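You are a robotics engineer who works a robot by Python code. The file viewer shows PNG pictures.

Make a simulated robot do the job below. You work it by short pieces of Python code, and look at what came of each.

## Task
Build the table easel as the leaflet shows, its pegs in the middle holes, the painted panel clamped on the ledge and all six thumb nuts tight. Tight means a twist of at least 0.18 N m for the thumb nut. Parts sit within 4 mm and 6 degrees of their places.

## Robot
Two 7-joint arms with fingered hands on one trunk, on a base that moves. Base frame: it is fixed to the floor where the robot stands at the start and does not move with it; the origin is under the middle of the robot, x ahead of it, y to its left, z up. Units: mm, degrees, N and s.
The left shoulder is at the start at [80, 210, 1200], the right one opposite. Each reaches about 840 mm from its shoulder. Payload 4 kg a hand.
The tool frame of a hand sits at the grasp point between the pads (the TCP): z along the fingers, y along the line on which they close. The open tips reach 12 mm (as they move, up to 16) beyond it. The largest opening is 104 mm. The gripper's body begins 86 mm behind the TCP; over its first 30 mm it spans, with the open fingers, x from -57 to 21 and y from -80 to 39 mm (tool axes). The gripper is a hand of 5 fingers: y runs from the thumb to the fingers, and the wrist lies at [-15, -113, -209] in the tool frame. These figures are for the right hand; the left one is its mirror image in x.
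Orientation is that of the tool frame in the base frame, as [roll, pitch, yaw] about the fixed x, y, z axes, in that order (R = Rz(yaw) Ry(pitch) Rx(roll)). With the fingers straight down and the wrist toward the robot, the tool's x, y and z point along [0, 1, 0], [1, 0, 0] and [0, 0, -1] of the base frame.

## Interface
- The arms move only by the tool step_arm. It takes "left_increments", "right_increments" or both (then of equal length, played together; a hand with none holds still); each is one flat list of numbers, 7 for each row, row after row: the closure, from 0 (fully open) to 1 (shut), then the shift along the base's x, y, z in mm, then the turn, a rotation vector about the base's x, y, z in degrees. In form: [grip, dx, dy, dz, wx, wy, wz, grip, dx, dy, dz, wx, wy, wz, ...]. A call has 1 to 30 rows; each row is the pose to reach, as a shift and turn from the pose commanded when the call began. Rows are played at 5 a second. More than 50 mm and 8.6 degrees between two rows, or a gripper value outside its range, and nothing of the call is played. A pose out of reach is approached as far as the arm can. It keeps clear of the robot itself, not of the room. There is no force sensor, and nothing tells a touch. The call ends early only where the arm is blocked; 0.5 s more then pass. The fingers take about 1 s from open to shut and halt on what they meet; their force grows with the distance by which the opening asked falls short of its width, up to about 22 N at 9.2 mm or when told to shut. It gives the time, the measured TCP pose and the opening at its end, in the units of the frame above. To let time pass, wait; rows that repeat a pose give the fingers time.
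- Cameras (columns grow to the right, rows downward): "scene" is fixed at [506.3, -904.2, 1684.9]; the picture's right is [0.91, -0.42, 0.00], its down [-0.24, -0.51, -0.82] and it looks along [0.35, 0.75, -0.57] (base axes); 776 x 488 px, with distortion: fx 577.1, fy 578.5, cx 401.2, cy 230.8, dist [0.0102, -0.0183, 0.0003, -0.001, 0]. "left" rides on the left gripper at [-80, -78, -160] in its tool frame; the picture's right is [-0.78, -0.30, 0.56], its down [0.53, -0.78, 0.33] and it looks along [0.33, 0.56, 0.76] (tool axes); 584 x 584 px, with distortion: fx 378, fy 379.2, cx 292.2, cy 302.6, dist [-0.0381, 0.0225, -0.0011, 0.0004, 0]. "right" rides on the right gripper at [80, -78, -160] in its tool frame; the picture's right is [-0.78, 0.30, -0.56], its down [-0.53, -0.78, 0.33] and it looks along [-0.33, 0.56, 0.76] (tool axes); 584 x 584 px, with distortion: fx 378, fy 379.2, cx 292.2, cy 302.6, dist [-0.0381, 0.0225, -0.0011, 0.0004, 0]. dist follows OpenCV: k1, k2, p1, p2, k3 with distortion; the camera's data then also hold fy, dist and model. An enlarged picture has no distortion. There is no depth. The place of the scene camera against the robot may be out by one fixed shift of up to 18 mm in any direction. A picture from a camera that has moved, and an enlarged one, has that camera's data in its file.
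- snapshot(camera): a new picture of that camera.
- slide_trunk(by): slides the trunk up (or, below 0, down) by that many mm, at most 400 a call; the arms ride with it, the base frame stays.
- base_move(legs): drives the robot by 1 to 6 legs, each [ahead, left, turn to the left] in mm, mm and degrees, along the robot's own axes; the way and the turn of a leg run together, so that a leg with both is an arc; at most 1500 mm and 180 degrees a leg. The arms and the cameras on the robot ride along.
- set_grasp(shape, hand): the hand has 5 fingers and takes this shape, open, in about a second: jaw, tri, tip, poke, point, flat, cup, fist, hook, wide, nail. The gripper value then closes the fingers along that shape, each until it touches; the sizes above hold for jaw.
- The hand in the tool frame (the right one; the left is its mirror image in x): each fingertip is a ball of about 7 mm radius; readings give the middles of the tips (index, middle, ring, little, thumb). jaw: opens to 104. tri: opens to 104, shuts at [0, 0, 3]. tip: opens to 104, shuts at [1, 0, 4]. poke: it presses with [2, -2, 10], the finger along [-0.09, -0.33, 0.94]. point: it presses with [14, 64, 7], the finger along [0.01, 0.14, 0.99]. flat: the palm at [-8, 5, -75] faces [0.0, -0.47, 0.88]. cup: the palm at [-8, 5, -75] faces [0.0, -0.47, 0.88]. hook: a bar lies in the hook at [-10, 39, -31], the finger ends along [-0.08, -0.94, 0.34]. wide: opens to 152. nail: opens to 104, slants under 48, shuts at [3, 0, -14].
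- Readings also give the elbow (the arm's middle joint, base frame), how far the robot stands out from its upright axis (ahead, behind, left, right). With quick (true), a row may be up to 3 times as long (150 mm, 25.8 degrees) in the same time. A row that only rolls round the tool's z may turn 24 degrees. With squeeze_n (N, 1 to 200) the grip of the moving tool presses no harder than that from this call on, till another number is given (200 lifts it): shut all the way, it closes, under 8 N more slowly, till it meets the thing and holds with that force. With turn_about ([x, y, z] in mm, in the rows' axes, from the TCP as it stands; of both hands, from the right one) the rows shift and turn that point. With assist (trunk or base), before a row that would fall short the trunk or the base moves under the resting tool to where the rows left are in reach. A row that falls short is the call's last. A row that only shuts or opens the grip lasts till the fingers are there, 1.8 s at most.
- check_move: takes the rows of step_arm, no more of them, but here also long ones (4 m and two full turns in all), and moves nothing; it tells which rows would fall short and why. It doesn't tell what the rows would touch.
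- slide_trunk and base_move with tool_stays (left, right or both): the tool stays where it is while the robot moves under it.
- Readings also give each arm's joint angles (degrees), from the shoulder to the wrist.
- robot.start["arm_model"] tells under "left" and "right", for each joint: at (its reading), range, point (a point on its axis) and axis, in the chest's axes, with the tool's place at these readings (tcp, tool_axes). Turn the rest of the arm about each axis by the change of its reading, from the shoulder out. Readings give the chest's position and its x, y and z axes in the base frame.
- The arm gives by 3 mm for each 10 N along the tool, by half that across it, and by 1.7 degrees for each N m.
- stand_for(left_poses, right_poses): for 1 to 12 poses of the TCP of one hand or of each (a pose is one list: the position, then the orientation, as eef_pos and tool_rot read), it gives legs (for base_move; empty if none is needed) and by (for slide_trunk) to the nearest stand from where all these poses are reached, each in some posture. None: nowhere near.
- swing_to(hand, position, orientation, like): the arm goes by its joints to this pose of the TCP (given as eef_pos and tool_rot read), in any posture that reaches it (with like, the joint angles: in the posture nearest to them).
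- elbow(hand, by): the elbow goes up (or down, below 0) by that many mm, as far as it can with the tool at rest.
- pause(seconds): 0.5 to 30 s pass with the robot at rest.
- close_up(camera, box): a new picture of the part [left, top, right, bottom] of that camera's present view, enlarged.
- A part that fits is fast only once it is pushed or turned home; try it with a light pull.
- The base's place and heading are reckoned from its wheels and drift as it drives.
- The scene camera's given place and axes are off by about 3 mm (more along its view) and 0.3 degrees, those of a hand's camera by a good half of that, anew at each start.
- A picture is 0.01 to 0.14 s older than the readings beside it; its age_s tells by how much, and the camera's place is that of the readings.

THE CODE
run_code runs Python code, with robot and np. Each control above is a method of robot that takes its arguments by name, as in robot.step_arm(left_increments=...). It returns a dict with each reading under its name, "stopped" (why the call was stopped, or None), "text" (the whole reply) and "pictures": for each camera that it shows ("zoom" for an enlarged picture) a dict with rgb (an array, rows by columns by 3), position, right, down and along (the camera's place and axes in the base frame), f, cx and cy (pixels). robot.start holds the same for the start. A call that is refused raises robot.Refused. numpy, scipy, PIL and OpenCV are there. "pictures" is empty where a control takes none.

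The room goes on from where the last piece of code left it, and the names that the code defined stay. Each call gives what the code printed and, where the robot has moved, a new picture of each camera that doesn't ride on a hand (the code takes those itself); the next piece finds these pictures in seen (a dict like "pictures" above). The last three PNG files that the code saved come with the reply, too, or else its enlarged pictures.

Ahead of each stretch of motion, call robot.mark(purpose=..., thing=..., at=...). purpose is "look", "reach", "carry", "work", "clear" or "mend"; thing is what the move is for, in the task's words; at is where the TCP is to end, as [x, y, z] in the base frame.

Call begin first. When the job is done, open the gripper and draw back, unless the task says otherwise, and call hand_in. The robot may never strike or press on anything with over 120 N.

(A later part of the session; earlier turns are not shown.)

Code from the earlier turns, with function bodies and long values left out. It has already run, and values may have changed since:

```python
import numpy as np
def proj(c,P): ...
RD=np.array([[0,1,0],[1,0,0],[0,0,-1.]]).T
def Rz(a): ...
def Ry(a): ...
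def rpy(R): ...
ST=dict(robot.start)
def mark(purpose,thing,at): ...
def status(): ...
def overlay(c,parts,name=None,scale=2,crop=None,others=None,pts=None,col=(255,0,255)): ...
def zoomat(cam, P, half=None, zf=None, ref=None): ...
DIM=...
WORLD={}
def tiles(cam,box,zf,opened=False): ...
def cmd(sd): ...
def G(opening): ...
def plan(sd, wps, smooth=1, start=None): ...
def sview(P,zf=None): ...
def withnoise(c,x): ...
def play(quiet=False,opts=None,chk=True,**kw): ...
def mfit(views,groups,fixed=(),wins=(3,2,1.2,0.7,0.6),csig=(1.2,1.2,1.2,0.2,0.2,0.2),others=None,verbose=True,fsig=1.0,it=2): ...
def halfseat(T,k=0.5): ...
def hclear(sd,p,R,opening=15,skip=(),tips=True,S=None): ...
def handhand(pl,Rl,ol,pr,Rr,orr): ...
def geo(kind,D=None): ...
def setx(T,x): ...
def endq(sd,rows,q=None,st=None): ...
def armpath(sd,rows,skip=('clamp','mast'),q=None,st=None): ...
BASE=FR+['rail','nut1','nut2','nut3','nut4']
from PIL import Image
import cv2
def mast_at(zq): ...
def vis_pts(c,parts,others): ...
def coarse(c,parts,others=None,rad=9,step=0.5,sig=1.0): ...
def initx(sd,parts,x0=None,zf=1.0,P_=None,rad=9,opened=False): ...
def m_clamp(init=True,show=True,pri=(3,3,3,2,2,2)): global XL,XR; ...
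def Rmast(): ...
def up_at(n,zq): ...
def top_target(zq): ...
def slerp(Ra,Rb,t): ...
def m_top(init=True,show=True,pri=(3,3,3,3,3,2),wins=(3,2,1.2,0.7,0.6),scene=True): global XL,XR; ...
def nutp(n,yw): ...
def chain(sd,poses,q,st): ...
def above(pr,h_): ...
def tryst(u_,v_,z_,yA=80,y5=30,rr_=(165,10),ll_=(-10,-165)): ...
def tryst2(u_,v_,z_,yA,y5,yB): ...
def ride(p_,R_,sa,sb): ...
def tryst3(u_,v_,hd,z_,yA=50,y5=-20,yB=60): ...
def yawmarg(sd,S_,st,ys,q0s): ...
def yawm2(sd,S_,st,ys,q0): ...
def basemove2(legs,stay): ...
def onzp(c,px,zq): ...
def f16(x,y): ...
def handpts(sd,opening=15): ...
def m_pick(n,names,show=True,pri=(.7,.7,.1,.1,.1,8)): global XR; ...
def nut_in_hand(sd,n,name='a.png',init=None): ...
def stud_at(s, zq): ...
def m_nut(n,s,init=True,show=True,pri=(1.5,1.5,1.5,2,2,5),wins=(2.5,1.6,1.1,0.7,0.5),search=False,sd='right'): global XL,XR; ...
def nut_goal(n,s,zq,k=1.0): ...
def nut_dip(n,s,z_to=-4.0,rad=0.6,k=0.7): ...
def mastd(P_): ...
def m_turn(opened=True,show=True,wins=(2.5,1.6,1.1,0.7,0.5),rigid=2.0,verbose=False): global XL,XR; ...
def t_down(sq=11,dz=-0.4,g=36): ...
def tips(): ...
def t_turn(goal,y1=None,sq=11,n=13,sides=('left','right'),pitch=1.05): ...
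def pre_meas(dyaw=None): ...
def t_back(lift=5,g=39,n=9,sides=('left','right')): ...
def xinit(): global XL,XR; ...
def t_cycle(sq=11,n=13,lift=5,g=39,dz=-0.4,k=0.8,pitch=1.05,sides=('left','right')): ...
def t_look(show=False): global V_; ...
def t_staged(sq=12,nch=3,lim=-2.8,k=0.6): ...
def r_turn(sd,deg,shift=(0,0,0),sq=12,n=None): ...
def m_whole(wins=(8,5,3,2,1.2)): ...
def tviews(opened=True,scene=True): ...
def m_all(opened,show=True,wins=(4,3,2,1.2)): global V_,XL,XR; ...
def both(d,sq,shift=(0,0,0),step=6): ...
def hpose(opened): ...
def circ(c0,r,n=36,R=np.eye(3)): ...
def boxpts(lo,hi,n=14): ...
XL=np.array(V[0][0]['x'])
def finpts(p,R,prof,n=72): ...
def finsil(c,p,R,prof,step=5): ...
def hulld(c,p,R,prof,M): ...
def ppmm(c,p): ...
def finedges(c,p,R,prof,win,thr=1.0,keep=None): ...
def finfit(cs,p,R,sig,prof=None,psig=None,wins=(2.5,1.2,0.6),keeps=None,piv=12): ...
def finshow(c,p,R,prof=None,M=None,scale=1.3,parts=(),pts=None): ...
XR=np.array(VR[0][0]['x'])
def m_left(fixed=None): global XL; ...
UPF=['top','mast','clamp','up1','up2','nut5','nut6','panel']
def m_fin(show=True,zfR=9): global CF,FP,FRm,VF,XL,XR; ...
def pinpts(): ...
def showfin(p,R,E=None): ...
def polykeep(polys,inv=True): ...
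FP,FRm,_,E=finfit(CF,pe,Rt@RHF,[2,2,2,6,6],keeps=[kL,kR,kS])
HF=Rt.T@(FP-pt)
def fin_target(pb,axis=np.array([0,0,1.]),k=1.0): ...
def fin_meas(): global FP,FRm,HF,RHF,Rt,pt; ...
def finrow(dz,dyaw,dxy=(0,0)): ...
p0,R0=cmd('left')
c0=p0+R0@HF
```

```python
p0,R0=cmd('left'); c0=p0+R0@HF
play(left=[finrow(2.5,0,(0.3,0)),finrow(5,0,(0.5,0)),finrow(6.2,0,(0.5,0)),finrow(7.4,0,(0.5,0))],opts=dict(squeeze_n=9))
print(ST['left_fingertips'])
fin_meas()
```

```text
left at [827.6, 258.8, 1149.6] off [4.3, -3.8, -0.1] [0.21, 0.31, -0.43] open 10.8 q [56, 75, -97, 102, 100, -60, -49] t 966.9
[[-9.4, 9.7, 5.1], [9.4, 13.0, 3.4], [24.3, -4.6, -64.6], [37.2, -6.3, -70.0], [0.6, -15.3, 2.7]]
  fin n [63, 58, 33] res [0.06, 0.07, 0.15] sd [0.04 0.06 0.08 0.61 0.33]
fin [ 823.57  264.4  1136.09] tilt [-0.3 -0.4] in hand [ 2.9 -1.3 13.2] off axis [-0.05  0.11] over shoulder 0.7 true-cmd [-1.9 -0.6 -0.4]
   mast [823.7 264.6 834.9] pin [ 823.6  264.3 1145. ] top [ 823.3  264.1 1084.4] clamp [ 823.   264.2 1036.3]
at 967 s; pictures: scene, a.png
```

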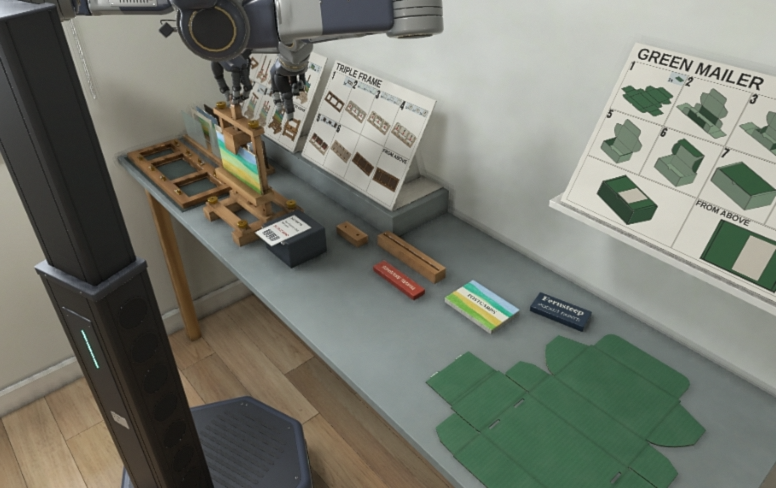

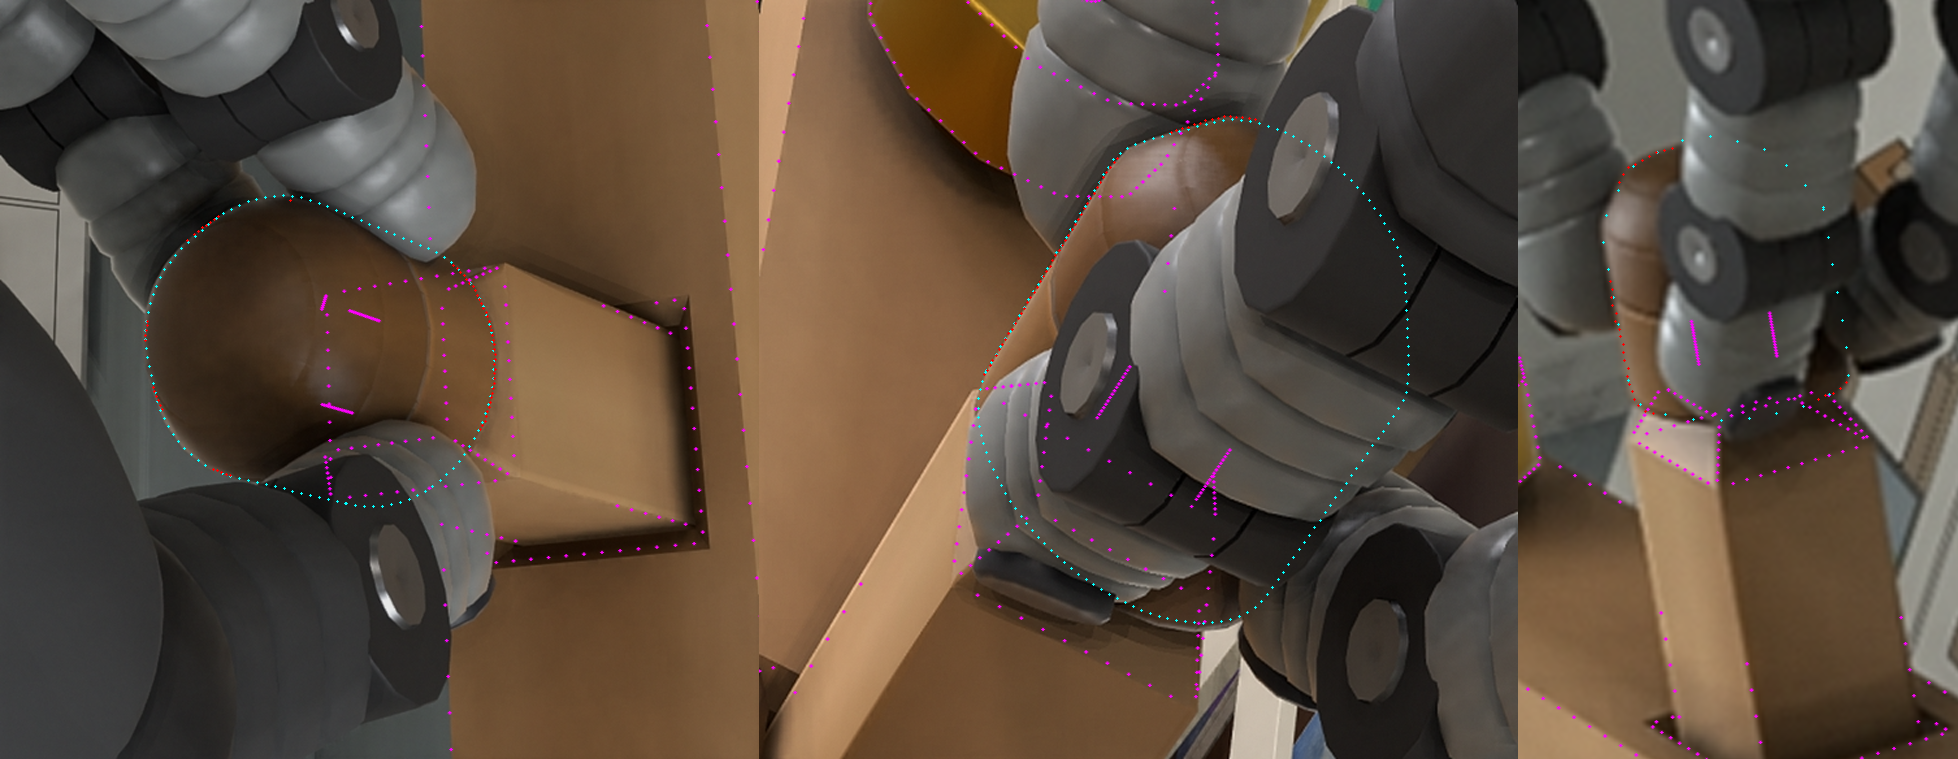

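```python
p0,R0=cmd('left'); c0=p0+R0@HF
play(left=[finrow(0.8,0,(0.2,0)),finrow(1.6,0,(0.4,0))],opts=dict(squeeze_n=9))
print(ST['left_fingertips'])
fin_meas()
```

```text
left at [827.9, 259.2, 1150.8] off [4.2, -3.4, -0.5] [0.21, 0.31, -0.43] open 10.7 q [56, 75, -96, 102, 100, -60, -49] t 967.5
[[-7.9, 8.7, 5.0], [9.4, 13.0, 3.4], [24.3, -4.6, -64.6], [37.2, -6.3, -70.0], [0.6, -15.3, 2.7]]
  fin n [60, 64, 35] res [0.07, 0.04, 0.2] sd [0.04 0.08 0.08 0.81 0.34]
fin [ 824.02  264.49 1136.93] tilt [-0.1 -0.1] in hand [ 2.8 -1.4 13.3] off axis [-0.09  0.05] over shoulder 0.9 true-cmd [-1.7 -0.6 -1.1]
   mast [823.7 264.6 835.5] pin [ 824.1  264.4 1145. ] top [ 823.6  264.1 1084.4] clamp [ 823.3  264.3 1036.3]
at 968 s; pictures: scene, a.png
```

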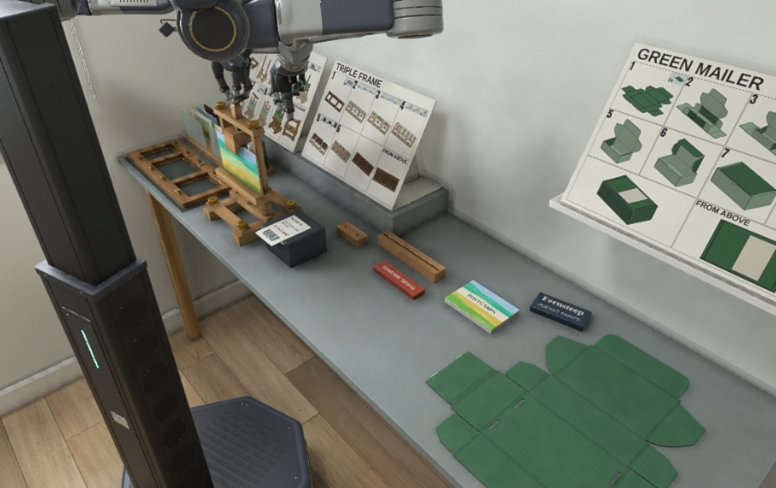

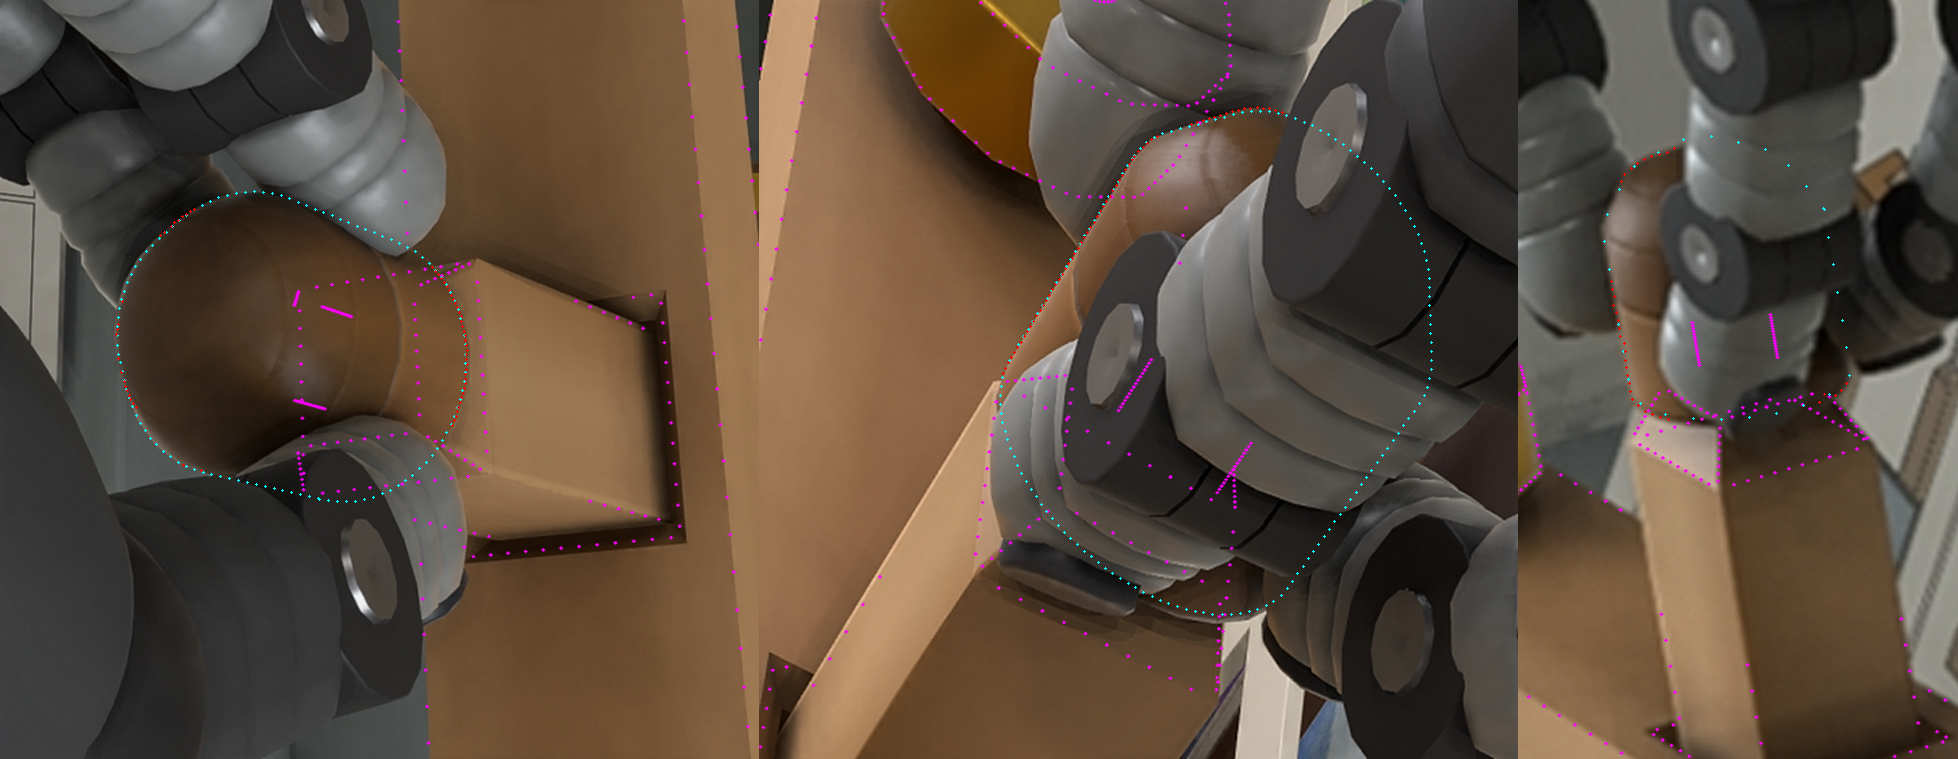

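```python
fin_meas(); fin_meas()
```

```text
fin n [62, 63, 32] res [0.08, 0.05, 0.21] sd [0.04 0.06 0.08 0.71 0.33]
fin [ 823.97  264.44 1136.99] tilt [ 0.  -0.1] in hand [ 2.8 -1.4 13.2] off axis [-0.13 -0.  ] over shoulder 0.9 true-cmd [-1.7 -0.6 -1.1]
   mast [823.7 264.6 835.6] pin [ 824.1  264.4 1145. ] top [ 823.6  264.  1084.4] clamp [ 823.3  264.3 1036.3]
  fin n [63, 63, 33] res [0.08, 0.05, 0.2] sd [0.04 0.07 0.08 0.71 0.33]
fin [ 823.97  264.43 1136.97] tilt [-0.  -0.2] in hand [ 2.8 -1.4 13.3] off axis [-0.09  0.  ] over shoulder 0.9 true-cmd [-1.7 -0.7 -1. ]
   mast [823.6 264.6 835.6] pin [ 824.1  264.4 1145. ] top [ 823.6  264.  1084.4] clamp [ 823.3  264.3 1036.3]
at 968 s; pictures: a.png
```

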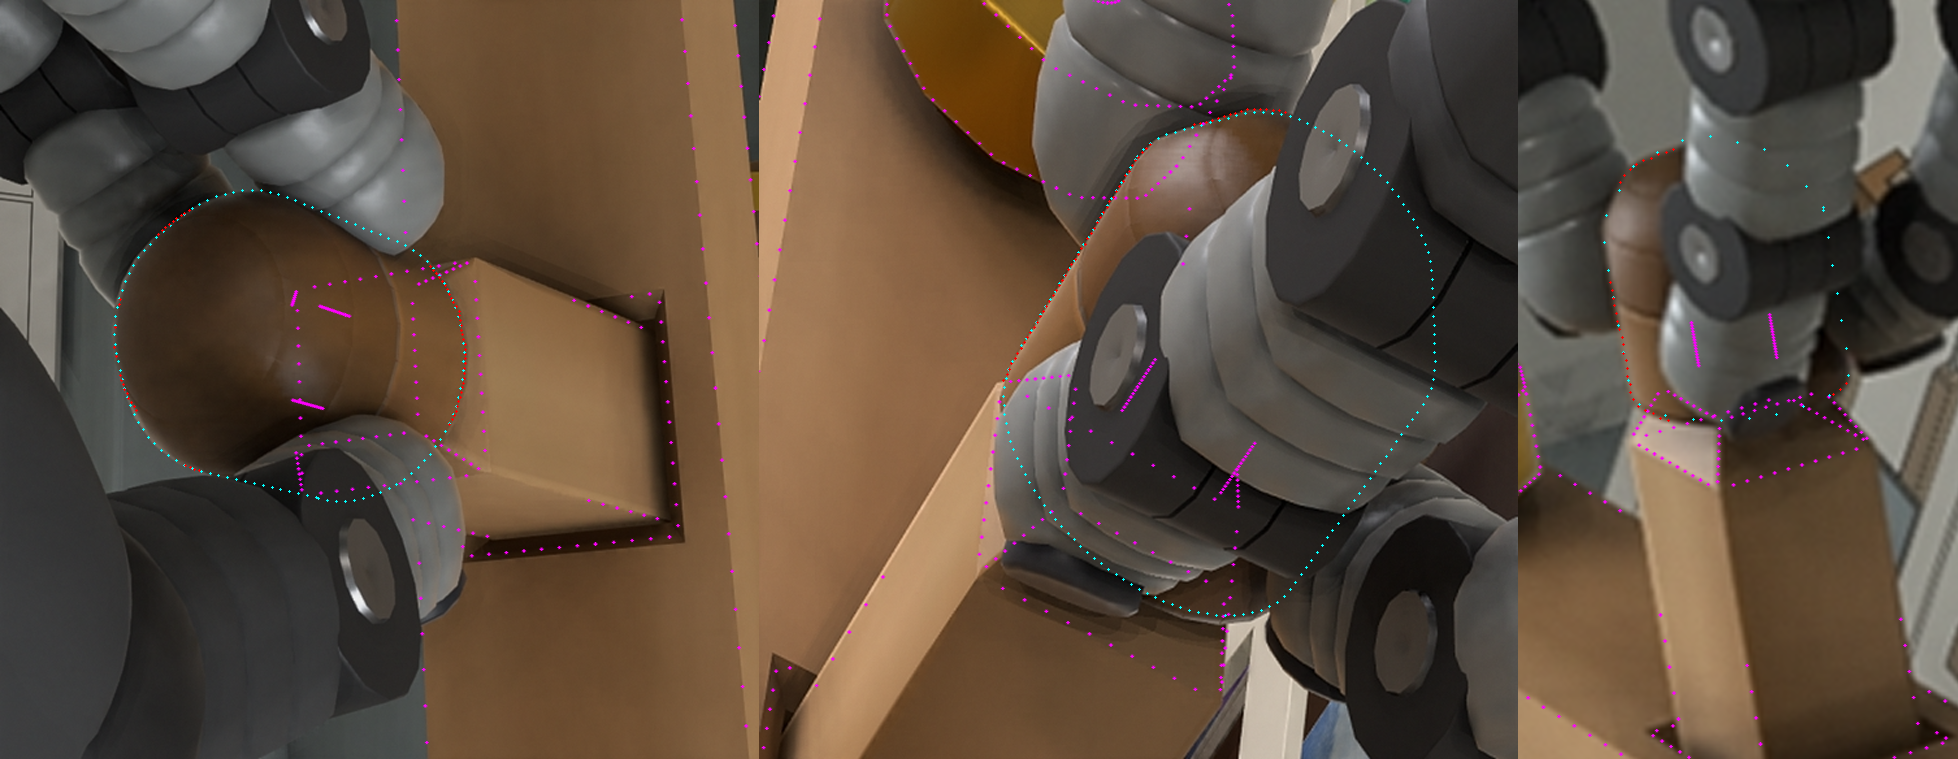

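```python
p0,R0=cmd('left'); c0=p0+R0@HF
play(left=[finrow(-1.5,0),finrow(-3.2,0),finrow(-4.8,0),finrow(-4.8,0),finrow(-2.8,0),finrow(-2.2,0)],opts=dict(squeeze_n=12))
fin_meas()
```

```text
left at [828.5, 260.2, 1148.3] off [4.8, -2.4, -0.8] [0.21, 0.31, -0.43] open 10.5 q [55, 75, -96, 101, 100, -60, -49] t 969.1
  fin n [64, 55, 34] res [0.1, 0.03, 0.2] sd [0.04 0.07 0.08 0.76 0.37]
fin [ 824.63  263.9  1136.27] tilt [0.3 0.3] in hand [ 2.5 -1.2 12.6] off axis [ 0.16 -0.25] over shoulder -0.1 true-cmd [-0.9 -0.9 -0.2]
   mast [823.7 264.5 835.9] pin [ 824.5  264.1 1145. ] top [ 824.1  263.9 1084.5] clamp [ 823.7  264.1 1036.3]
at 969 s; pictures: scene, a.png
```

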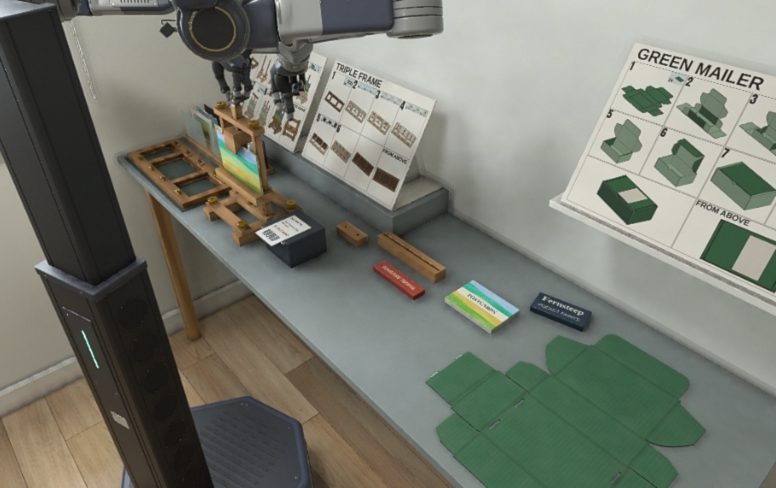

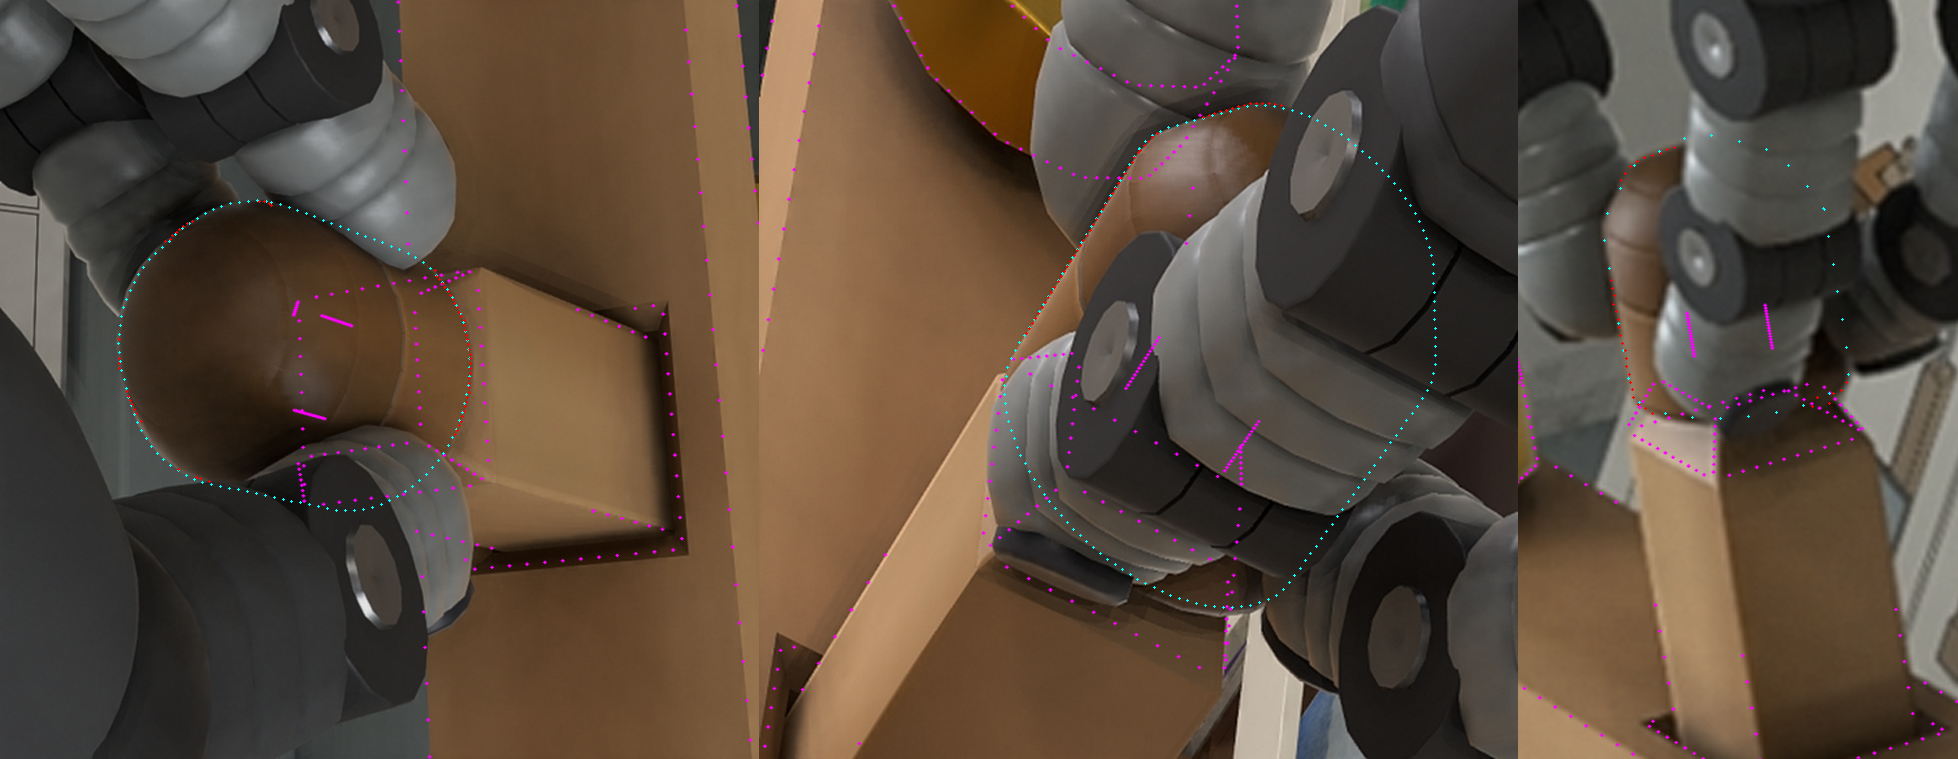

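```python
WORLD['fin'].p=FP.copy(); WORLD['mast'].p[2]=835.0
halfseat(VF[0],0.7); halfseat(VF[1],0.7)
p0,R0=cmd('left'); q0,S0=cmd('right')
pLe=np.array([770,430,1240.]); RLe=Rz(-55)@RD; pRe=np.array([800,20,1225.]); RRe=Rz(60)@RD
mark('clear','finial',pLe)
pc=p0+R0@np.array([2,0,0])
rl=[(p0,R0,G(38)),(p0,R0,G(38))]+plan('left',[(pc+[0,0,42],R0,G(44),120,30),(pc+[-10,40,70],R0,G(70),200,30),(pLe,RLe,0.0,220,30)])
rr=[(q0,S0,G(42))]*4+plan('right',[(pRe,RRe,0.0,90,20)])
print([(np.round(p-p0,1).tolist(),round(g,2)) for p,R,g in rl])
op=lambda g: 104*(1-g)
print([hclear('left',p,R,opening=max(38,op(g))) for p,R,g in rl],armpath('left',rl,skip=()))
print([hclear('right',p,R,opening=max(38,op(g))) for p,R,g in rr],armpath('right',rr,skip=()))
print(endq('left',rl),endq('right',rr),G(38),G(70))
n=max(len(rl),len(rr)); print([handhand(rl[min(i,len(rl)-1)][0],rl[min(i,len(rl)-1)][1],op(rl[min(i,len(rl)-1)][2]),rr[min(i,len(rr)-1)][0],rr[min(i,len(rr)-1)][1],op(rr[min(i,len(rr)-1)][2])) for i in range(n)])
```

```text
[([0.0, 0.0, 0.0], 0.63), ([0.0, 0.0, 0.0], 0.63), ([0.4, 0.2, 8.8], 0.91), ([1.2, 0.5, 27.2], 0.73), ([-0.2, 8.8, 46.3], 0.54), ([-7.7, 37.4, 65.7], 0.35), ([-19.8, 73.7, 75.5], 0.24), ([-33.3, 112.0, 81.8], 0.14), ([-46.7, 149.9, 88.1], 0.05), ([-53.1, 168.1, 91.1], 0.0)]
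[(3.3, 'fin'), (3.3, 'fin'), (3.4, 'fin'), (4.8, 'fin'), (17.0, 'fin'), (34.4, 'fin'), (46.6, 'fin'), (70.0, 'fin'), (99.7, 'fin'), (114.5, 'fin')] [(101, 'fin'), (101, 'fin'), (110, 'fin'), (127, 'fin'), (148, 'fin'), (177, 'fin'), (204, 'fin'), (232, 'fin'), (264, 'fin'), (277, 'nut6')]
[(82.9, 'nut5'), (82.9, 'nut5'), (82.9, 'nut5'), (82.9, 'nut5'), (86.3, 'nut5'), (94.2, 'nut5'), (103.0, 'nut5'), (112.3, 'nut5'), (122.2, 'nut5'), (132.1, 'nut5'), (136.8, 'nut5')] [(205, 'wleaf'), (205, 'wleaf'), (205, 'wleaf'), (205, 'wleaf'), (205, 'wleaf'), (204, 'wleaf'), (203, 'wleaf'), (204, 'wleaf'), (205, 'wleaf'), (207, 'wleaf'), (208, 'wleaf')]
(array([ 78.96,  82.8 , -83.31,  94.55, 115.42, -78.47, -60.93]), np.float64(28.039003548929102), np.float64(4.836339215851413e-13)) (array([ 60.87,  96.63, -97.77, 142.7 ,  58.85, -54.22,  52.81]), np.float64(4.296972245528593), np.float64(7.624921139063978e-13)) 0.6346153846153846 0.32692307692307687
[73.4, 73.4, 86.1, 75.9, 77.7, 102.0, 137.2, 176.0, 215.8, 237.1, 239.0]
at 969 s; pictures: none, as the robot has not moved
```

```python
gl=[G(40),G(40),G(40),G(42),G(52),G(68),0.24,0.14,0.05,0.0]
rl=[(p,R,g) for (p,R,_),g in zip(rl,gl)]
pRe=np.array([850,5,1215.]); RRe=Rz(68)@RD
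rr=[(q0,S0,G(42))]*3+plan('right',[(pRe,RRe,0.0,80,20)])
print([round(g,2) for p,R,g in rr],endq('right',rr),min(hclear('right',p,R,opening=op(g)) for p,R,g in rr))
print([hclear('left',p,R,opening=op(g)) for p,R,g in rl])
assert endq('right',rr)[1]>8
play(left=rl,right=rr,opts=dict(squeeze_n=200)); status()
```

```text
[0.6, 0.6, 0.6, 0.54, 0.42, 0.3, 0.18, 0.06, 0.0] (array([  67.63,  102.79, -103.34,  131.94,   76.66,  -36.42,   22.92]), np.float64(15.060774238800064), np.float64(7.624921139063978e-13)) (82.9, 'nut5')
[(4.2, 'fin'), (4.2, 'fin'), (4.4, 'fin'), (6.6, 'fin'), (17.7, 'fin'), (34.4, 'fin'), (46.6, 'fin'), (69.9, 'fin'), (99.8, 'fin'), (114.5, 'fin')]
left at [774.8, 425.3, 1240.6] off [4.8, -4.7, 0.6] [0.07, -0.44, -0.15] open 103.5 q [80, 83, -83, 96, 115, -78, -60] t 972.7
right at [855.5, 1.7, 1213.0] off [5.5, -3.3, -2.0] [0.15, -0.17, -0.15] open 97.3 q [70, 101, -103, 133, 76, -37, 21] t 972.7
left [ 774.81  425.32 1240.6 ] rot [  0.27  -0.38 -55.15] open 103.5 tri q [80, 83, -83, 96, 115, -78, -60] elb [421.0, 527.0, 1410.0]
right [ 855.47    1.73 1213.  ] rot [ 0.03 -0.24 67.85] open 97.3 tri q [70, 101, -103, 133, 76, -37, 21] elb [796.0, -396.0, 1510.0]
stand [ 479.09   13.08   19.45 1447.7 ] t 972.7
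at 973 s; pictures: scene
```

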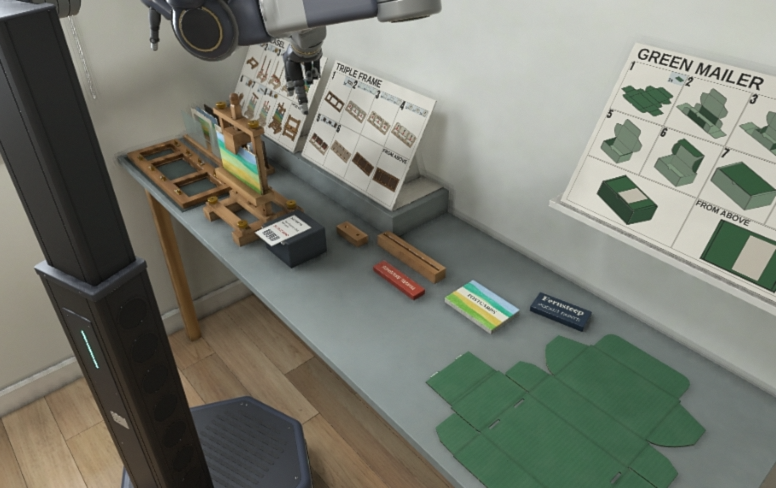

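```python
xinit()
vs=[setx(tiles('left',[100,0,584,584],3,True),XL),setx(tiles('right',[0,0,484,584],3,True),XR),[sview(np.array([822,264,1085.]),6),sview(np.array([818,261,930.]),6),sview(np.array([822,261,830.]),5)]]
V=mfit(vs,[(UPF,(.3,.3,.4,.5,.5,.3),WORLD['rail'].p*[1,1,0]+[0,0,815])],fixed=BASE+['ledge'],wins=(3,2,1.2),csig=(2.5,2.5,2.5,.3,.3,.3),verbose=False)
grp=[(k,(.6,.6,.6,.4,.4,.4)) for k in ['bar1','bar2','rail','ledge','top','clamp','panel']]+[(k,(.5,.5,.6,.3,.3,.5),WORLD[k].p) for k in ('up1','up2','mast')]+[('nut%d'%i,(.6,.6,.6,.3,.3,3)) for i in range(1,7)]+[(k,(.6,.6,.05,.1,.1,.3)) for k in ('footA','footB')]
V=mfit(V,grp,wins=(1.5,1.0,0.7),csig=(2.5,2.5,2.5,.3,.3,.3),verbose=False)
XL=np.array(V[0][0]['x']);XR=np.array(V[1][0]['x'])
o_=(WORLD['footA'].p+WORLD['footB'].p)/2; yb=(WORLD['footA'].yaw()+WORLD['footB'].yaw())/2; print(o_,yb)
for k in BASE+['ledge']+UPF:
    q=WORLD[k]; print(k.ljust(6),(Rz(-yb)@(q.p-o_)).round(1),np.round(rpy(Rz(-yb)@q.R),1))
print('mast top',(Rz(-yb)@(mast_at(1136)-o_)).round(1))
cl=withnoise(zoomat('left',np.array([822,264,980.]),zf=1.9),XL); cr=withnoise(zoomat('right',np.array([822,264,990.]),zf=1.7),XR)
Image.fromarray(np.hstack([np.array(Image.fromarray(c['rgb']).resize((900,900),Image.BICUBIC)) for c in (cl,cr)])).save('a.png')
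Image.fromarray(np.vstack([sview(np.array([822,264,1075.]),5)['rgb'],sview(np.array([822,264,880.]),5)['rgb']])).resize((1164,1464),Image.BICUBIC).save('c.png')
```

```text
[823.59 264.55 799.96] 0.8944942419542773
footA  [-0.1 80.1  0.1] [ 0.1 -0.2  0.1]
footB  [  0.1 -80.1  -0.1] [ 0.1 -0.1 -0.1]
bar1   [73.7 -0.9 30.2] [-0.1 -0.1  0.1]
bar2   [-74.3   0.4  30. ] [-0.1 -0.6 -0. ]
rail   [ 0.   0.1 29.7] [0.1 0.3 0.2]
nut1   [-74.  -80.   41.9] [-0.1 -0.3 19.3]
nut2   [-74.2  80.   42. ] [ 0.  -0.4 16.6]
nut3   [74.1 80.2 42.2] [-0.  -0.3 18.1]
nut4   [ 74.5 -80.2  41.6] [-0.  -0.2 36.5]
ledge  [ -0.3  -0.1 102.1] [0.1 0.  0. ]
top    [ -0.5  -0.6 284.5] [ 0.   0.3 -0.1]
mast   [ 0.2 -0.3 34.9] [-0.1  0.  90.6]
clamp  [ -0.8  -0.3 236.4] [0.2 1.3 0.1]
up1    [  0.5 -79.5   4.5] [ 0.2 -0.2 -0.4]
up2    [ 0.1 79.8  2.9] [-0.  -0.1 -0.9]
nut5   [ -0.2 -80.3 298.5] [  0.2  -0.8 -24. ]
nut6   [ -0.4  79.7 298.7] [  0.6  -0.7 -38.7]
panel  [-16.   -1.  107.7] [ 0.1 -0.5 -0.1]
mast top [ -0.3  -0.1 336. ]
at 998 s; pictures: a.png, c.png
```

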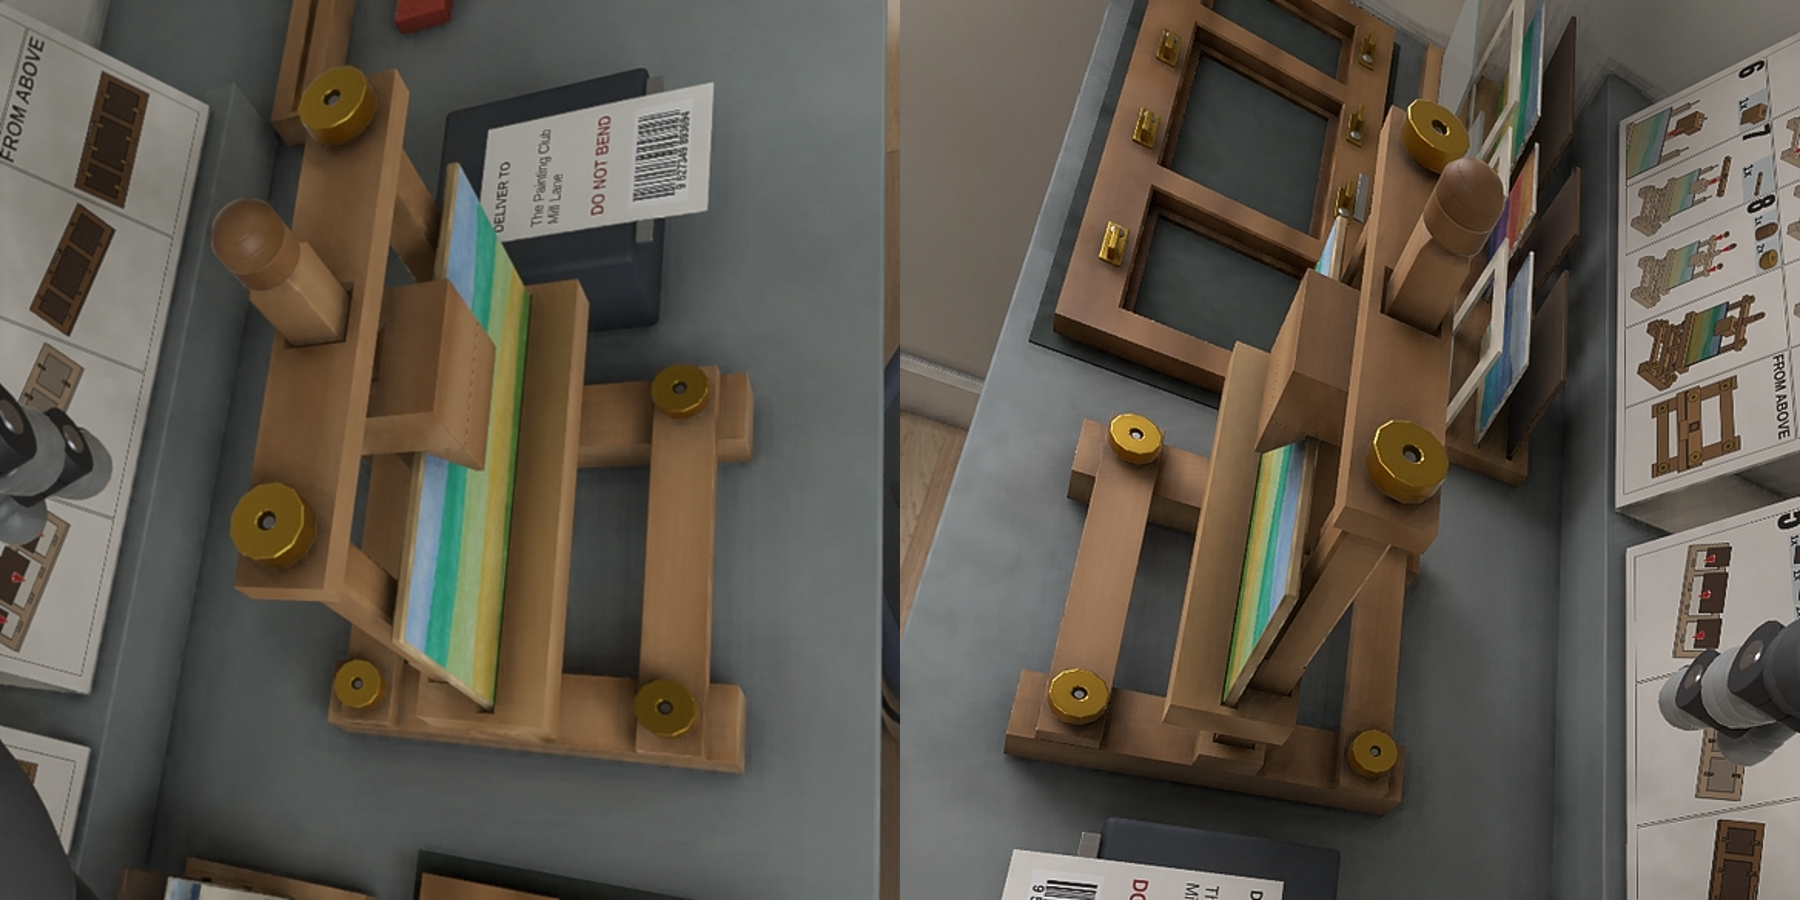

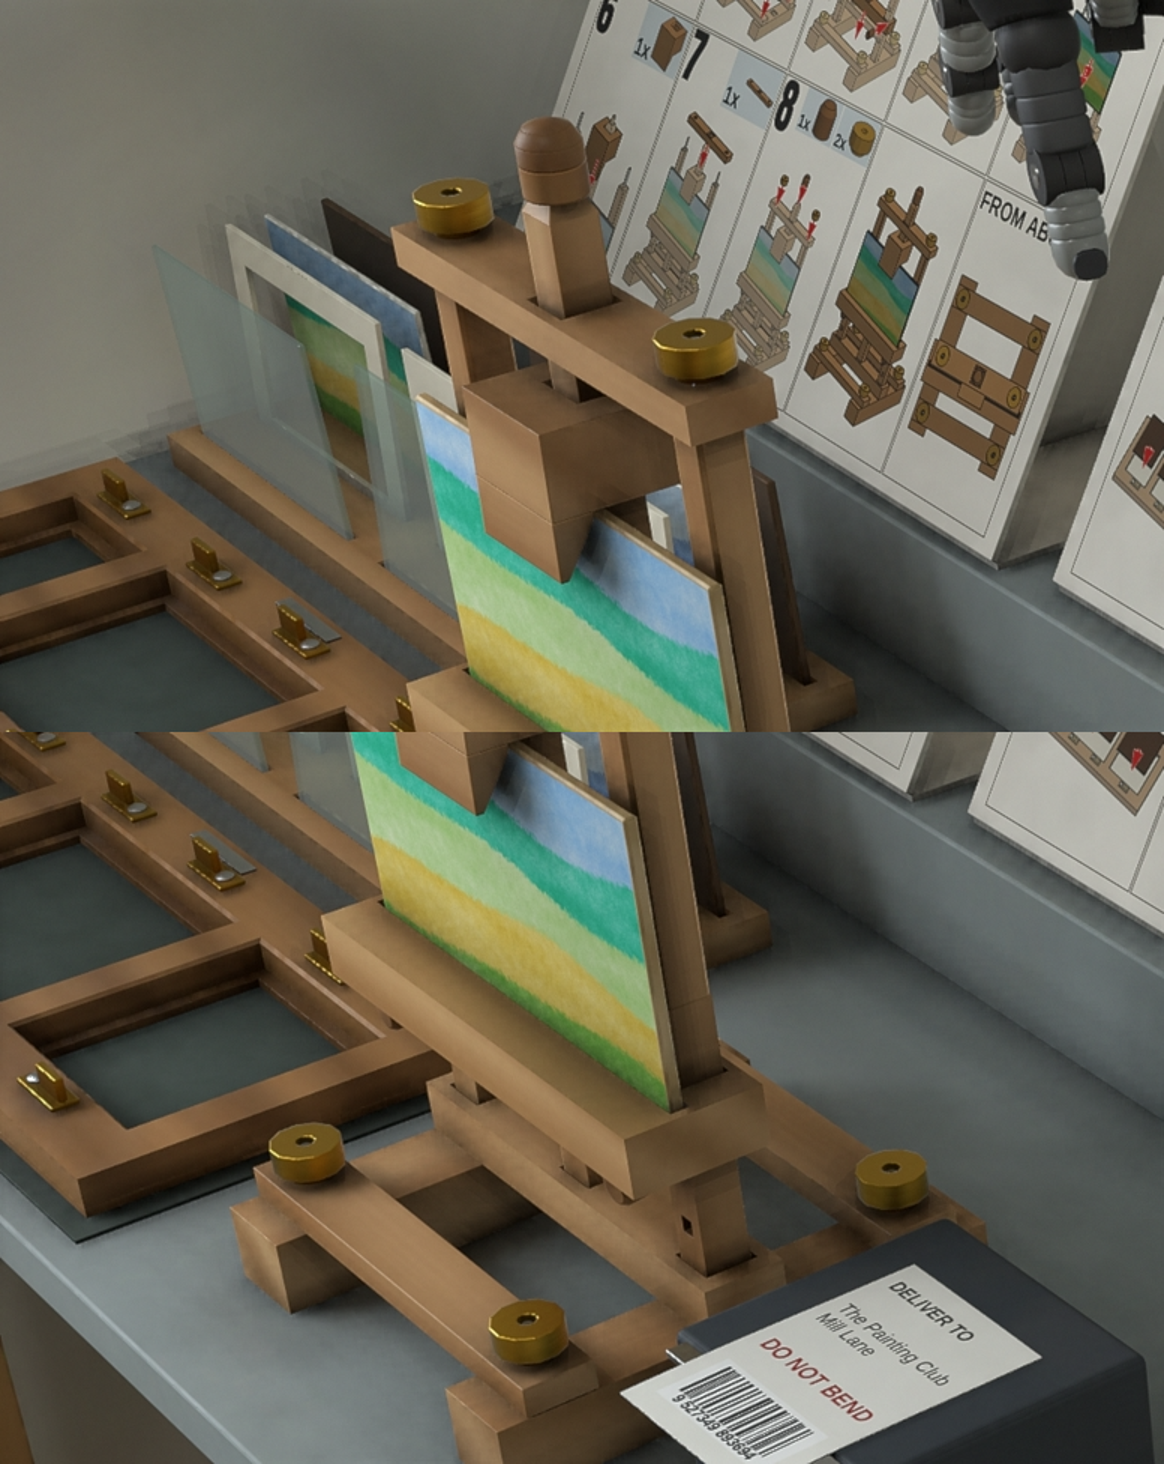

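```python
for k in ('peg1','peg2'): print(k,WORLD[k].p,WORLD[k].R[:,2], DIM.get('peg'))
D=Rz(yb+0.15); o0=np.array([822.45,260.75,0])
PG=[]
for k in ('peg1','peg2'):
    q=WORLD[k].copy(); q.p=D@(q.p-o0)+[o_[0],o_[1],0]; q.R=D@q.R; PG.append(q); print(q.p.round(1),(Rz(-yb)@(q.p-o_)).round(1))
out=[]
for q in PG:
    s_=sview(q.w([0,0,21.7]),6); u=proj(s_,q.w([[0,0,21.7]]))[0]; x,y=(u*6).astype(int)
    pp=np.vstack([circ([0,0,21.7],7,24)])@q.R.T+q.p
    o=overlay(s_,[WORLD['ledge']],None,scale=6,pts=pp); raw=(np.array(Image.fromarray(s_['rgb']).resize((776*6,488*6),Image.BICUBIC)).astype(float)*2).clip(0,255).astype(np.uint8)
    out.append(np.hstack([o[y-250:y+250,x-300:x+300],raw[y-250:y+250,x-300:x+300]]))
Image.fromarray(np.vstack(out)).save('a.png')
cl=withnoise(zoomat('left',PG[0].w([0,0,15]),zf=7),XL); cr=withnoise(zoomat('right',PG[1].w([0,0,15]),zf=7),XR)
Image.fromarray(np.hstack([overlay(cl,[PG[0],WORLD['ledge']],None,scale=1.3),overlay(cr,[PG[1],WORLD['ledge']],None,scale=1.3)])).save('c.png')
```

```text
peg1 [814.91 340.55 895.85] [-1.    0.01  0.  ] {'r': np.float64(7.32081657842403), 'H': 21.3, 'rp': 2.95, 'T': 18.0, 'c': 1.57, 'c0': 0.6}
peg2 [813.08 180.64 895.86] [-1.  0.  0.] {'r': np.float64(7.32081657842403), 'H': 21.3, 'rp': 2.95, 'T': 18.0, 'c': 1.57, 'c0': 0.6}
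[814.6 344.2 895.8] [-7.7 79.8 95.9]
[815.7 184.3 895.9] [ -9.2 -80.1  95.9]
at 1005 s; pictures: a.png, c.png
```

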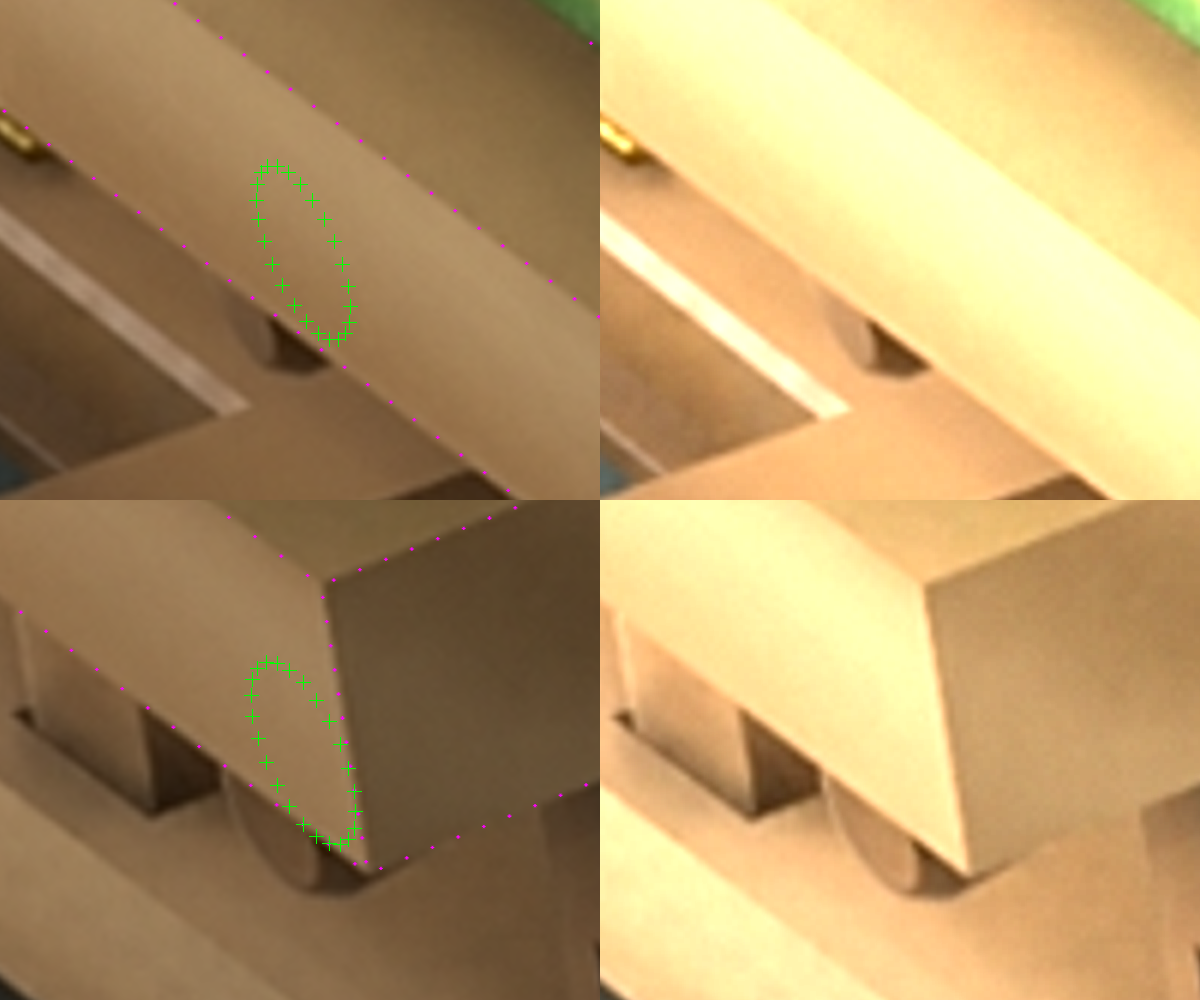

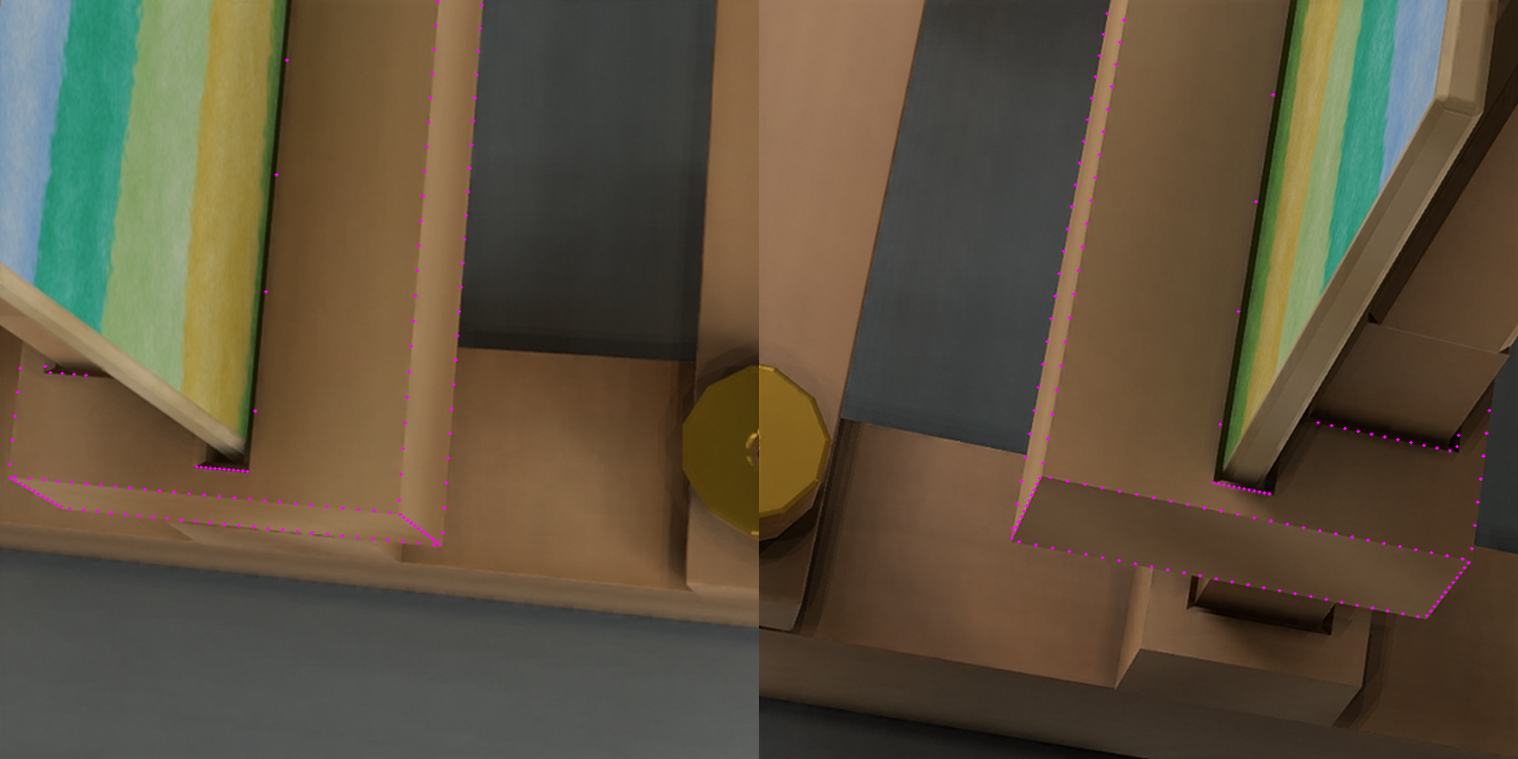

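```python
print(geo('ledge')['box'],DIM['ledge'],DIM['up'])
Rb=Rz(yb); 
def pegnom(side,du=0,dz=0,tilt=0):
    q=PG[0].copy(); q.p=o_+Rb@np.array([-9-du,80*side,95.9+dz]); q.R=Rb@Ry(-tilt)@Ry(-90); return q
out=[]; SP=[]
for side in (1,-1):
    q=pegnom(side); s_=sview(q.w([0,0,21.7]),6); SP.append(s_); u=proj(s_,q.w([[0,0,23]])-[0,0,4])[0]; S=12; x,y=(u*S).astype(int)
    big=np.array(Image.fromarray(s_['rgb']).crop((x//S-25,y//S-20,x//S+25,y//S+20)).resize((50*S,40*S),Image.BICUBIC)).astype(float)
    big=((big-big.min())/(np.percentile(big,99)-big.min())*255).clip(0,255).astype(np.uint8); o=big.copy(); org=np.array([x//S-25,y//S-20])
    for du,col in ((0,(0,255,0)),(3,(0,255,255)),(6,(255,0,255))):
        q=pegnom(side,du); U=(proj(s_,circ([0,0,21.3],6.7,48)@q.R.T+q.p)-org+0.5)*S
        for uu in U: cv2.circle(o,tuple(uu.astype(int).tolist()),2,col,-1)
    out.append(np.hstack([big,o])); print(org)
Image.fromarray(np.vstack(out)).save('a.png')
```

```text
[(array([ -39.95, -106.24,    0.  ]), array([ 14.1 , 106.24,  23.8 ]))] {'L': np.float64(212.47000581497804), 'F': 39.95, 'K': 14.1, 'H': np.float64(23.80072860924165), 'S': 160.3, 'M': 20.9, 'C': 20.9, 'G': 16.07, 'GW': 7.65, 'GL': 204.8} {'W': 17.0, 'L': 279.5, 'r': np.float64(2.928641599201745), 'T': np.float64(28.00000008398409), 'h': np.float64(91.32169152472768), 'dh': np.float64(30.17390675784156), 'M': np.float64(6.66772451554915)}
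[362 231]
[362 232]
at 1008 s; pictures: a.png
```

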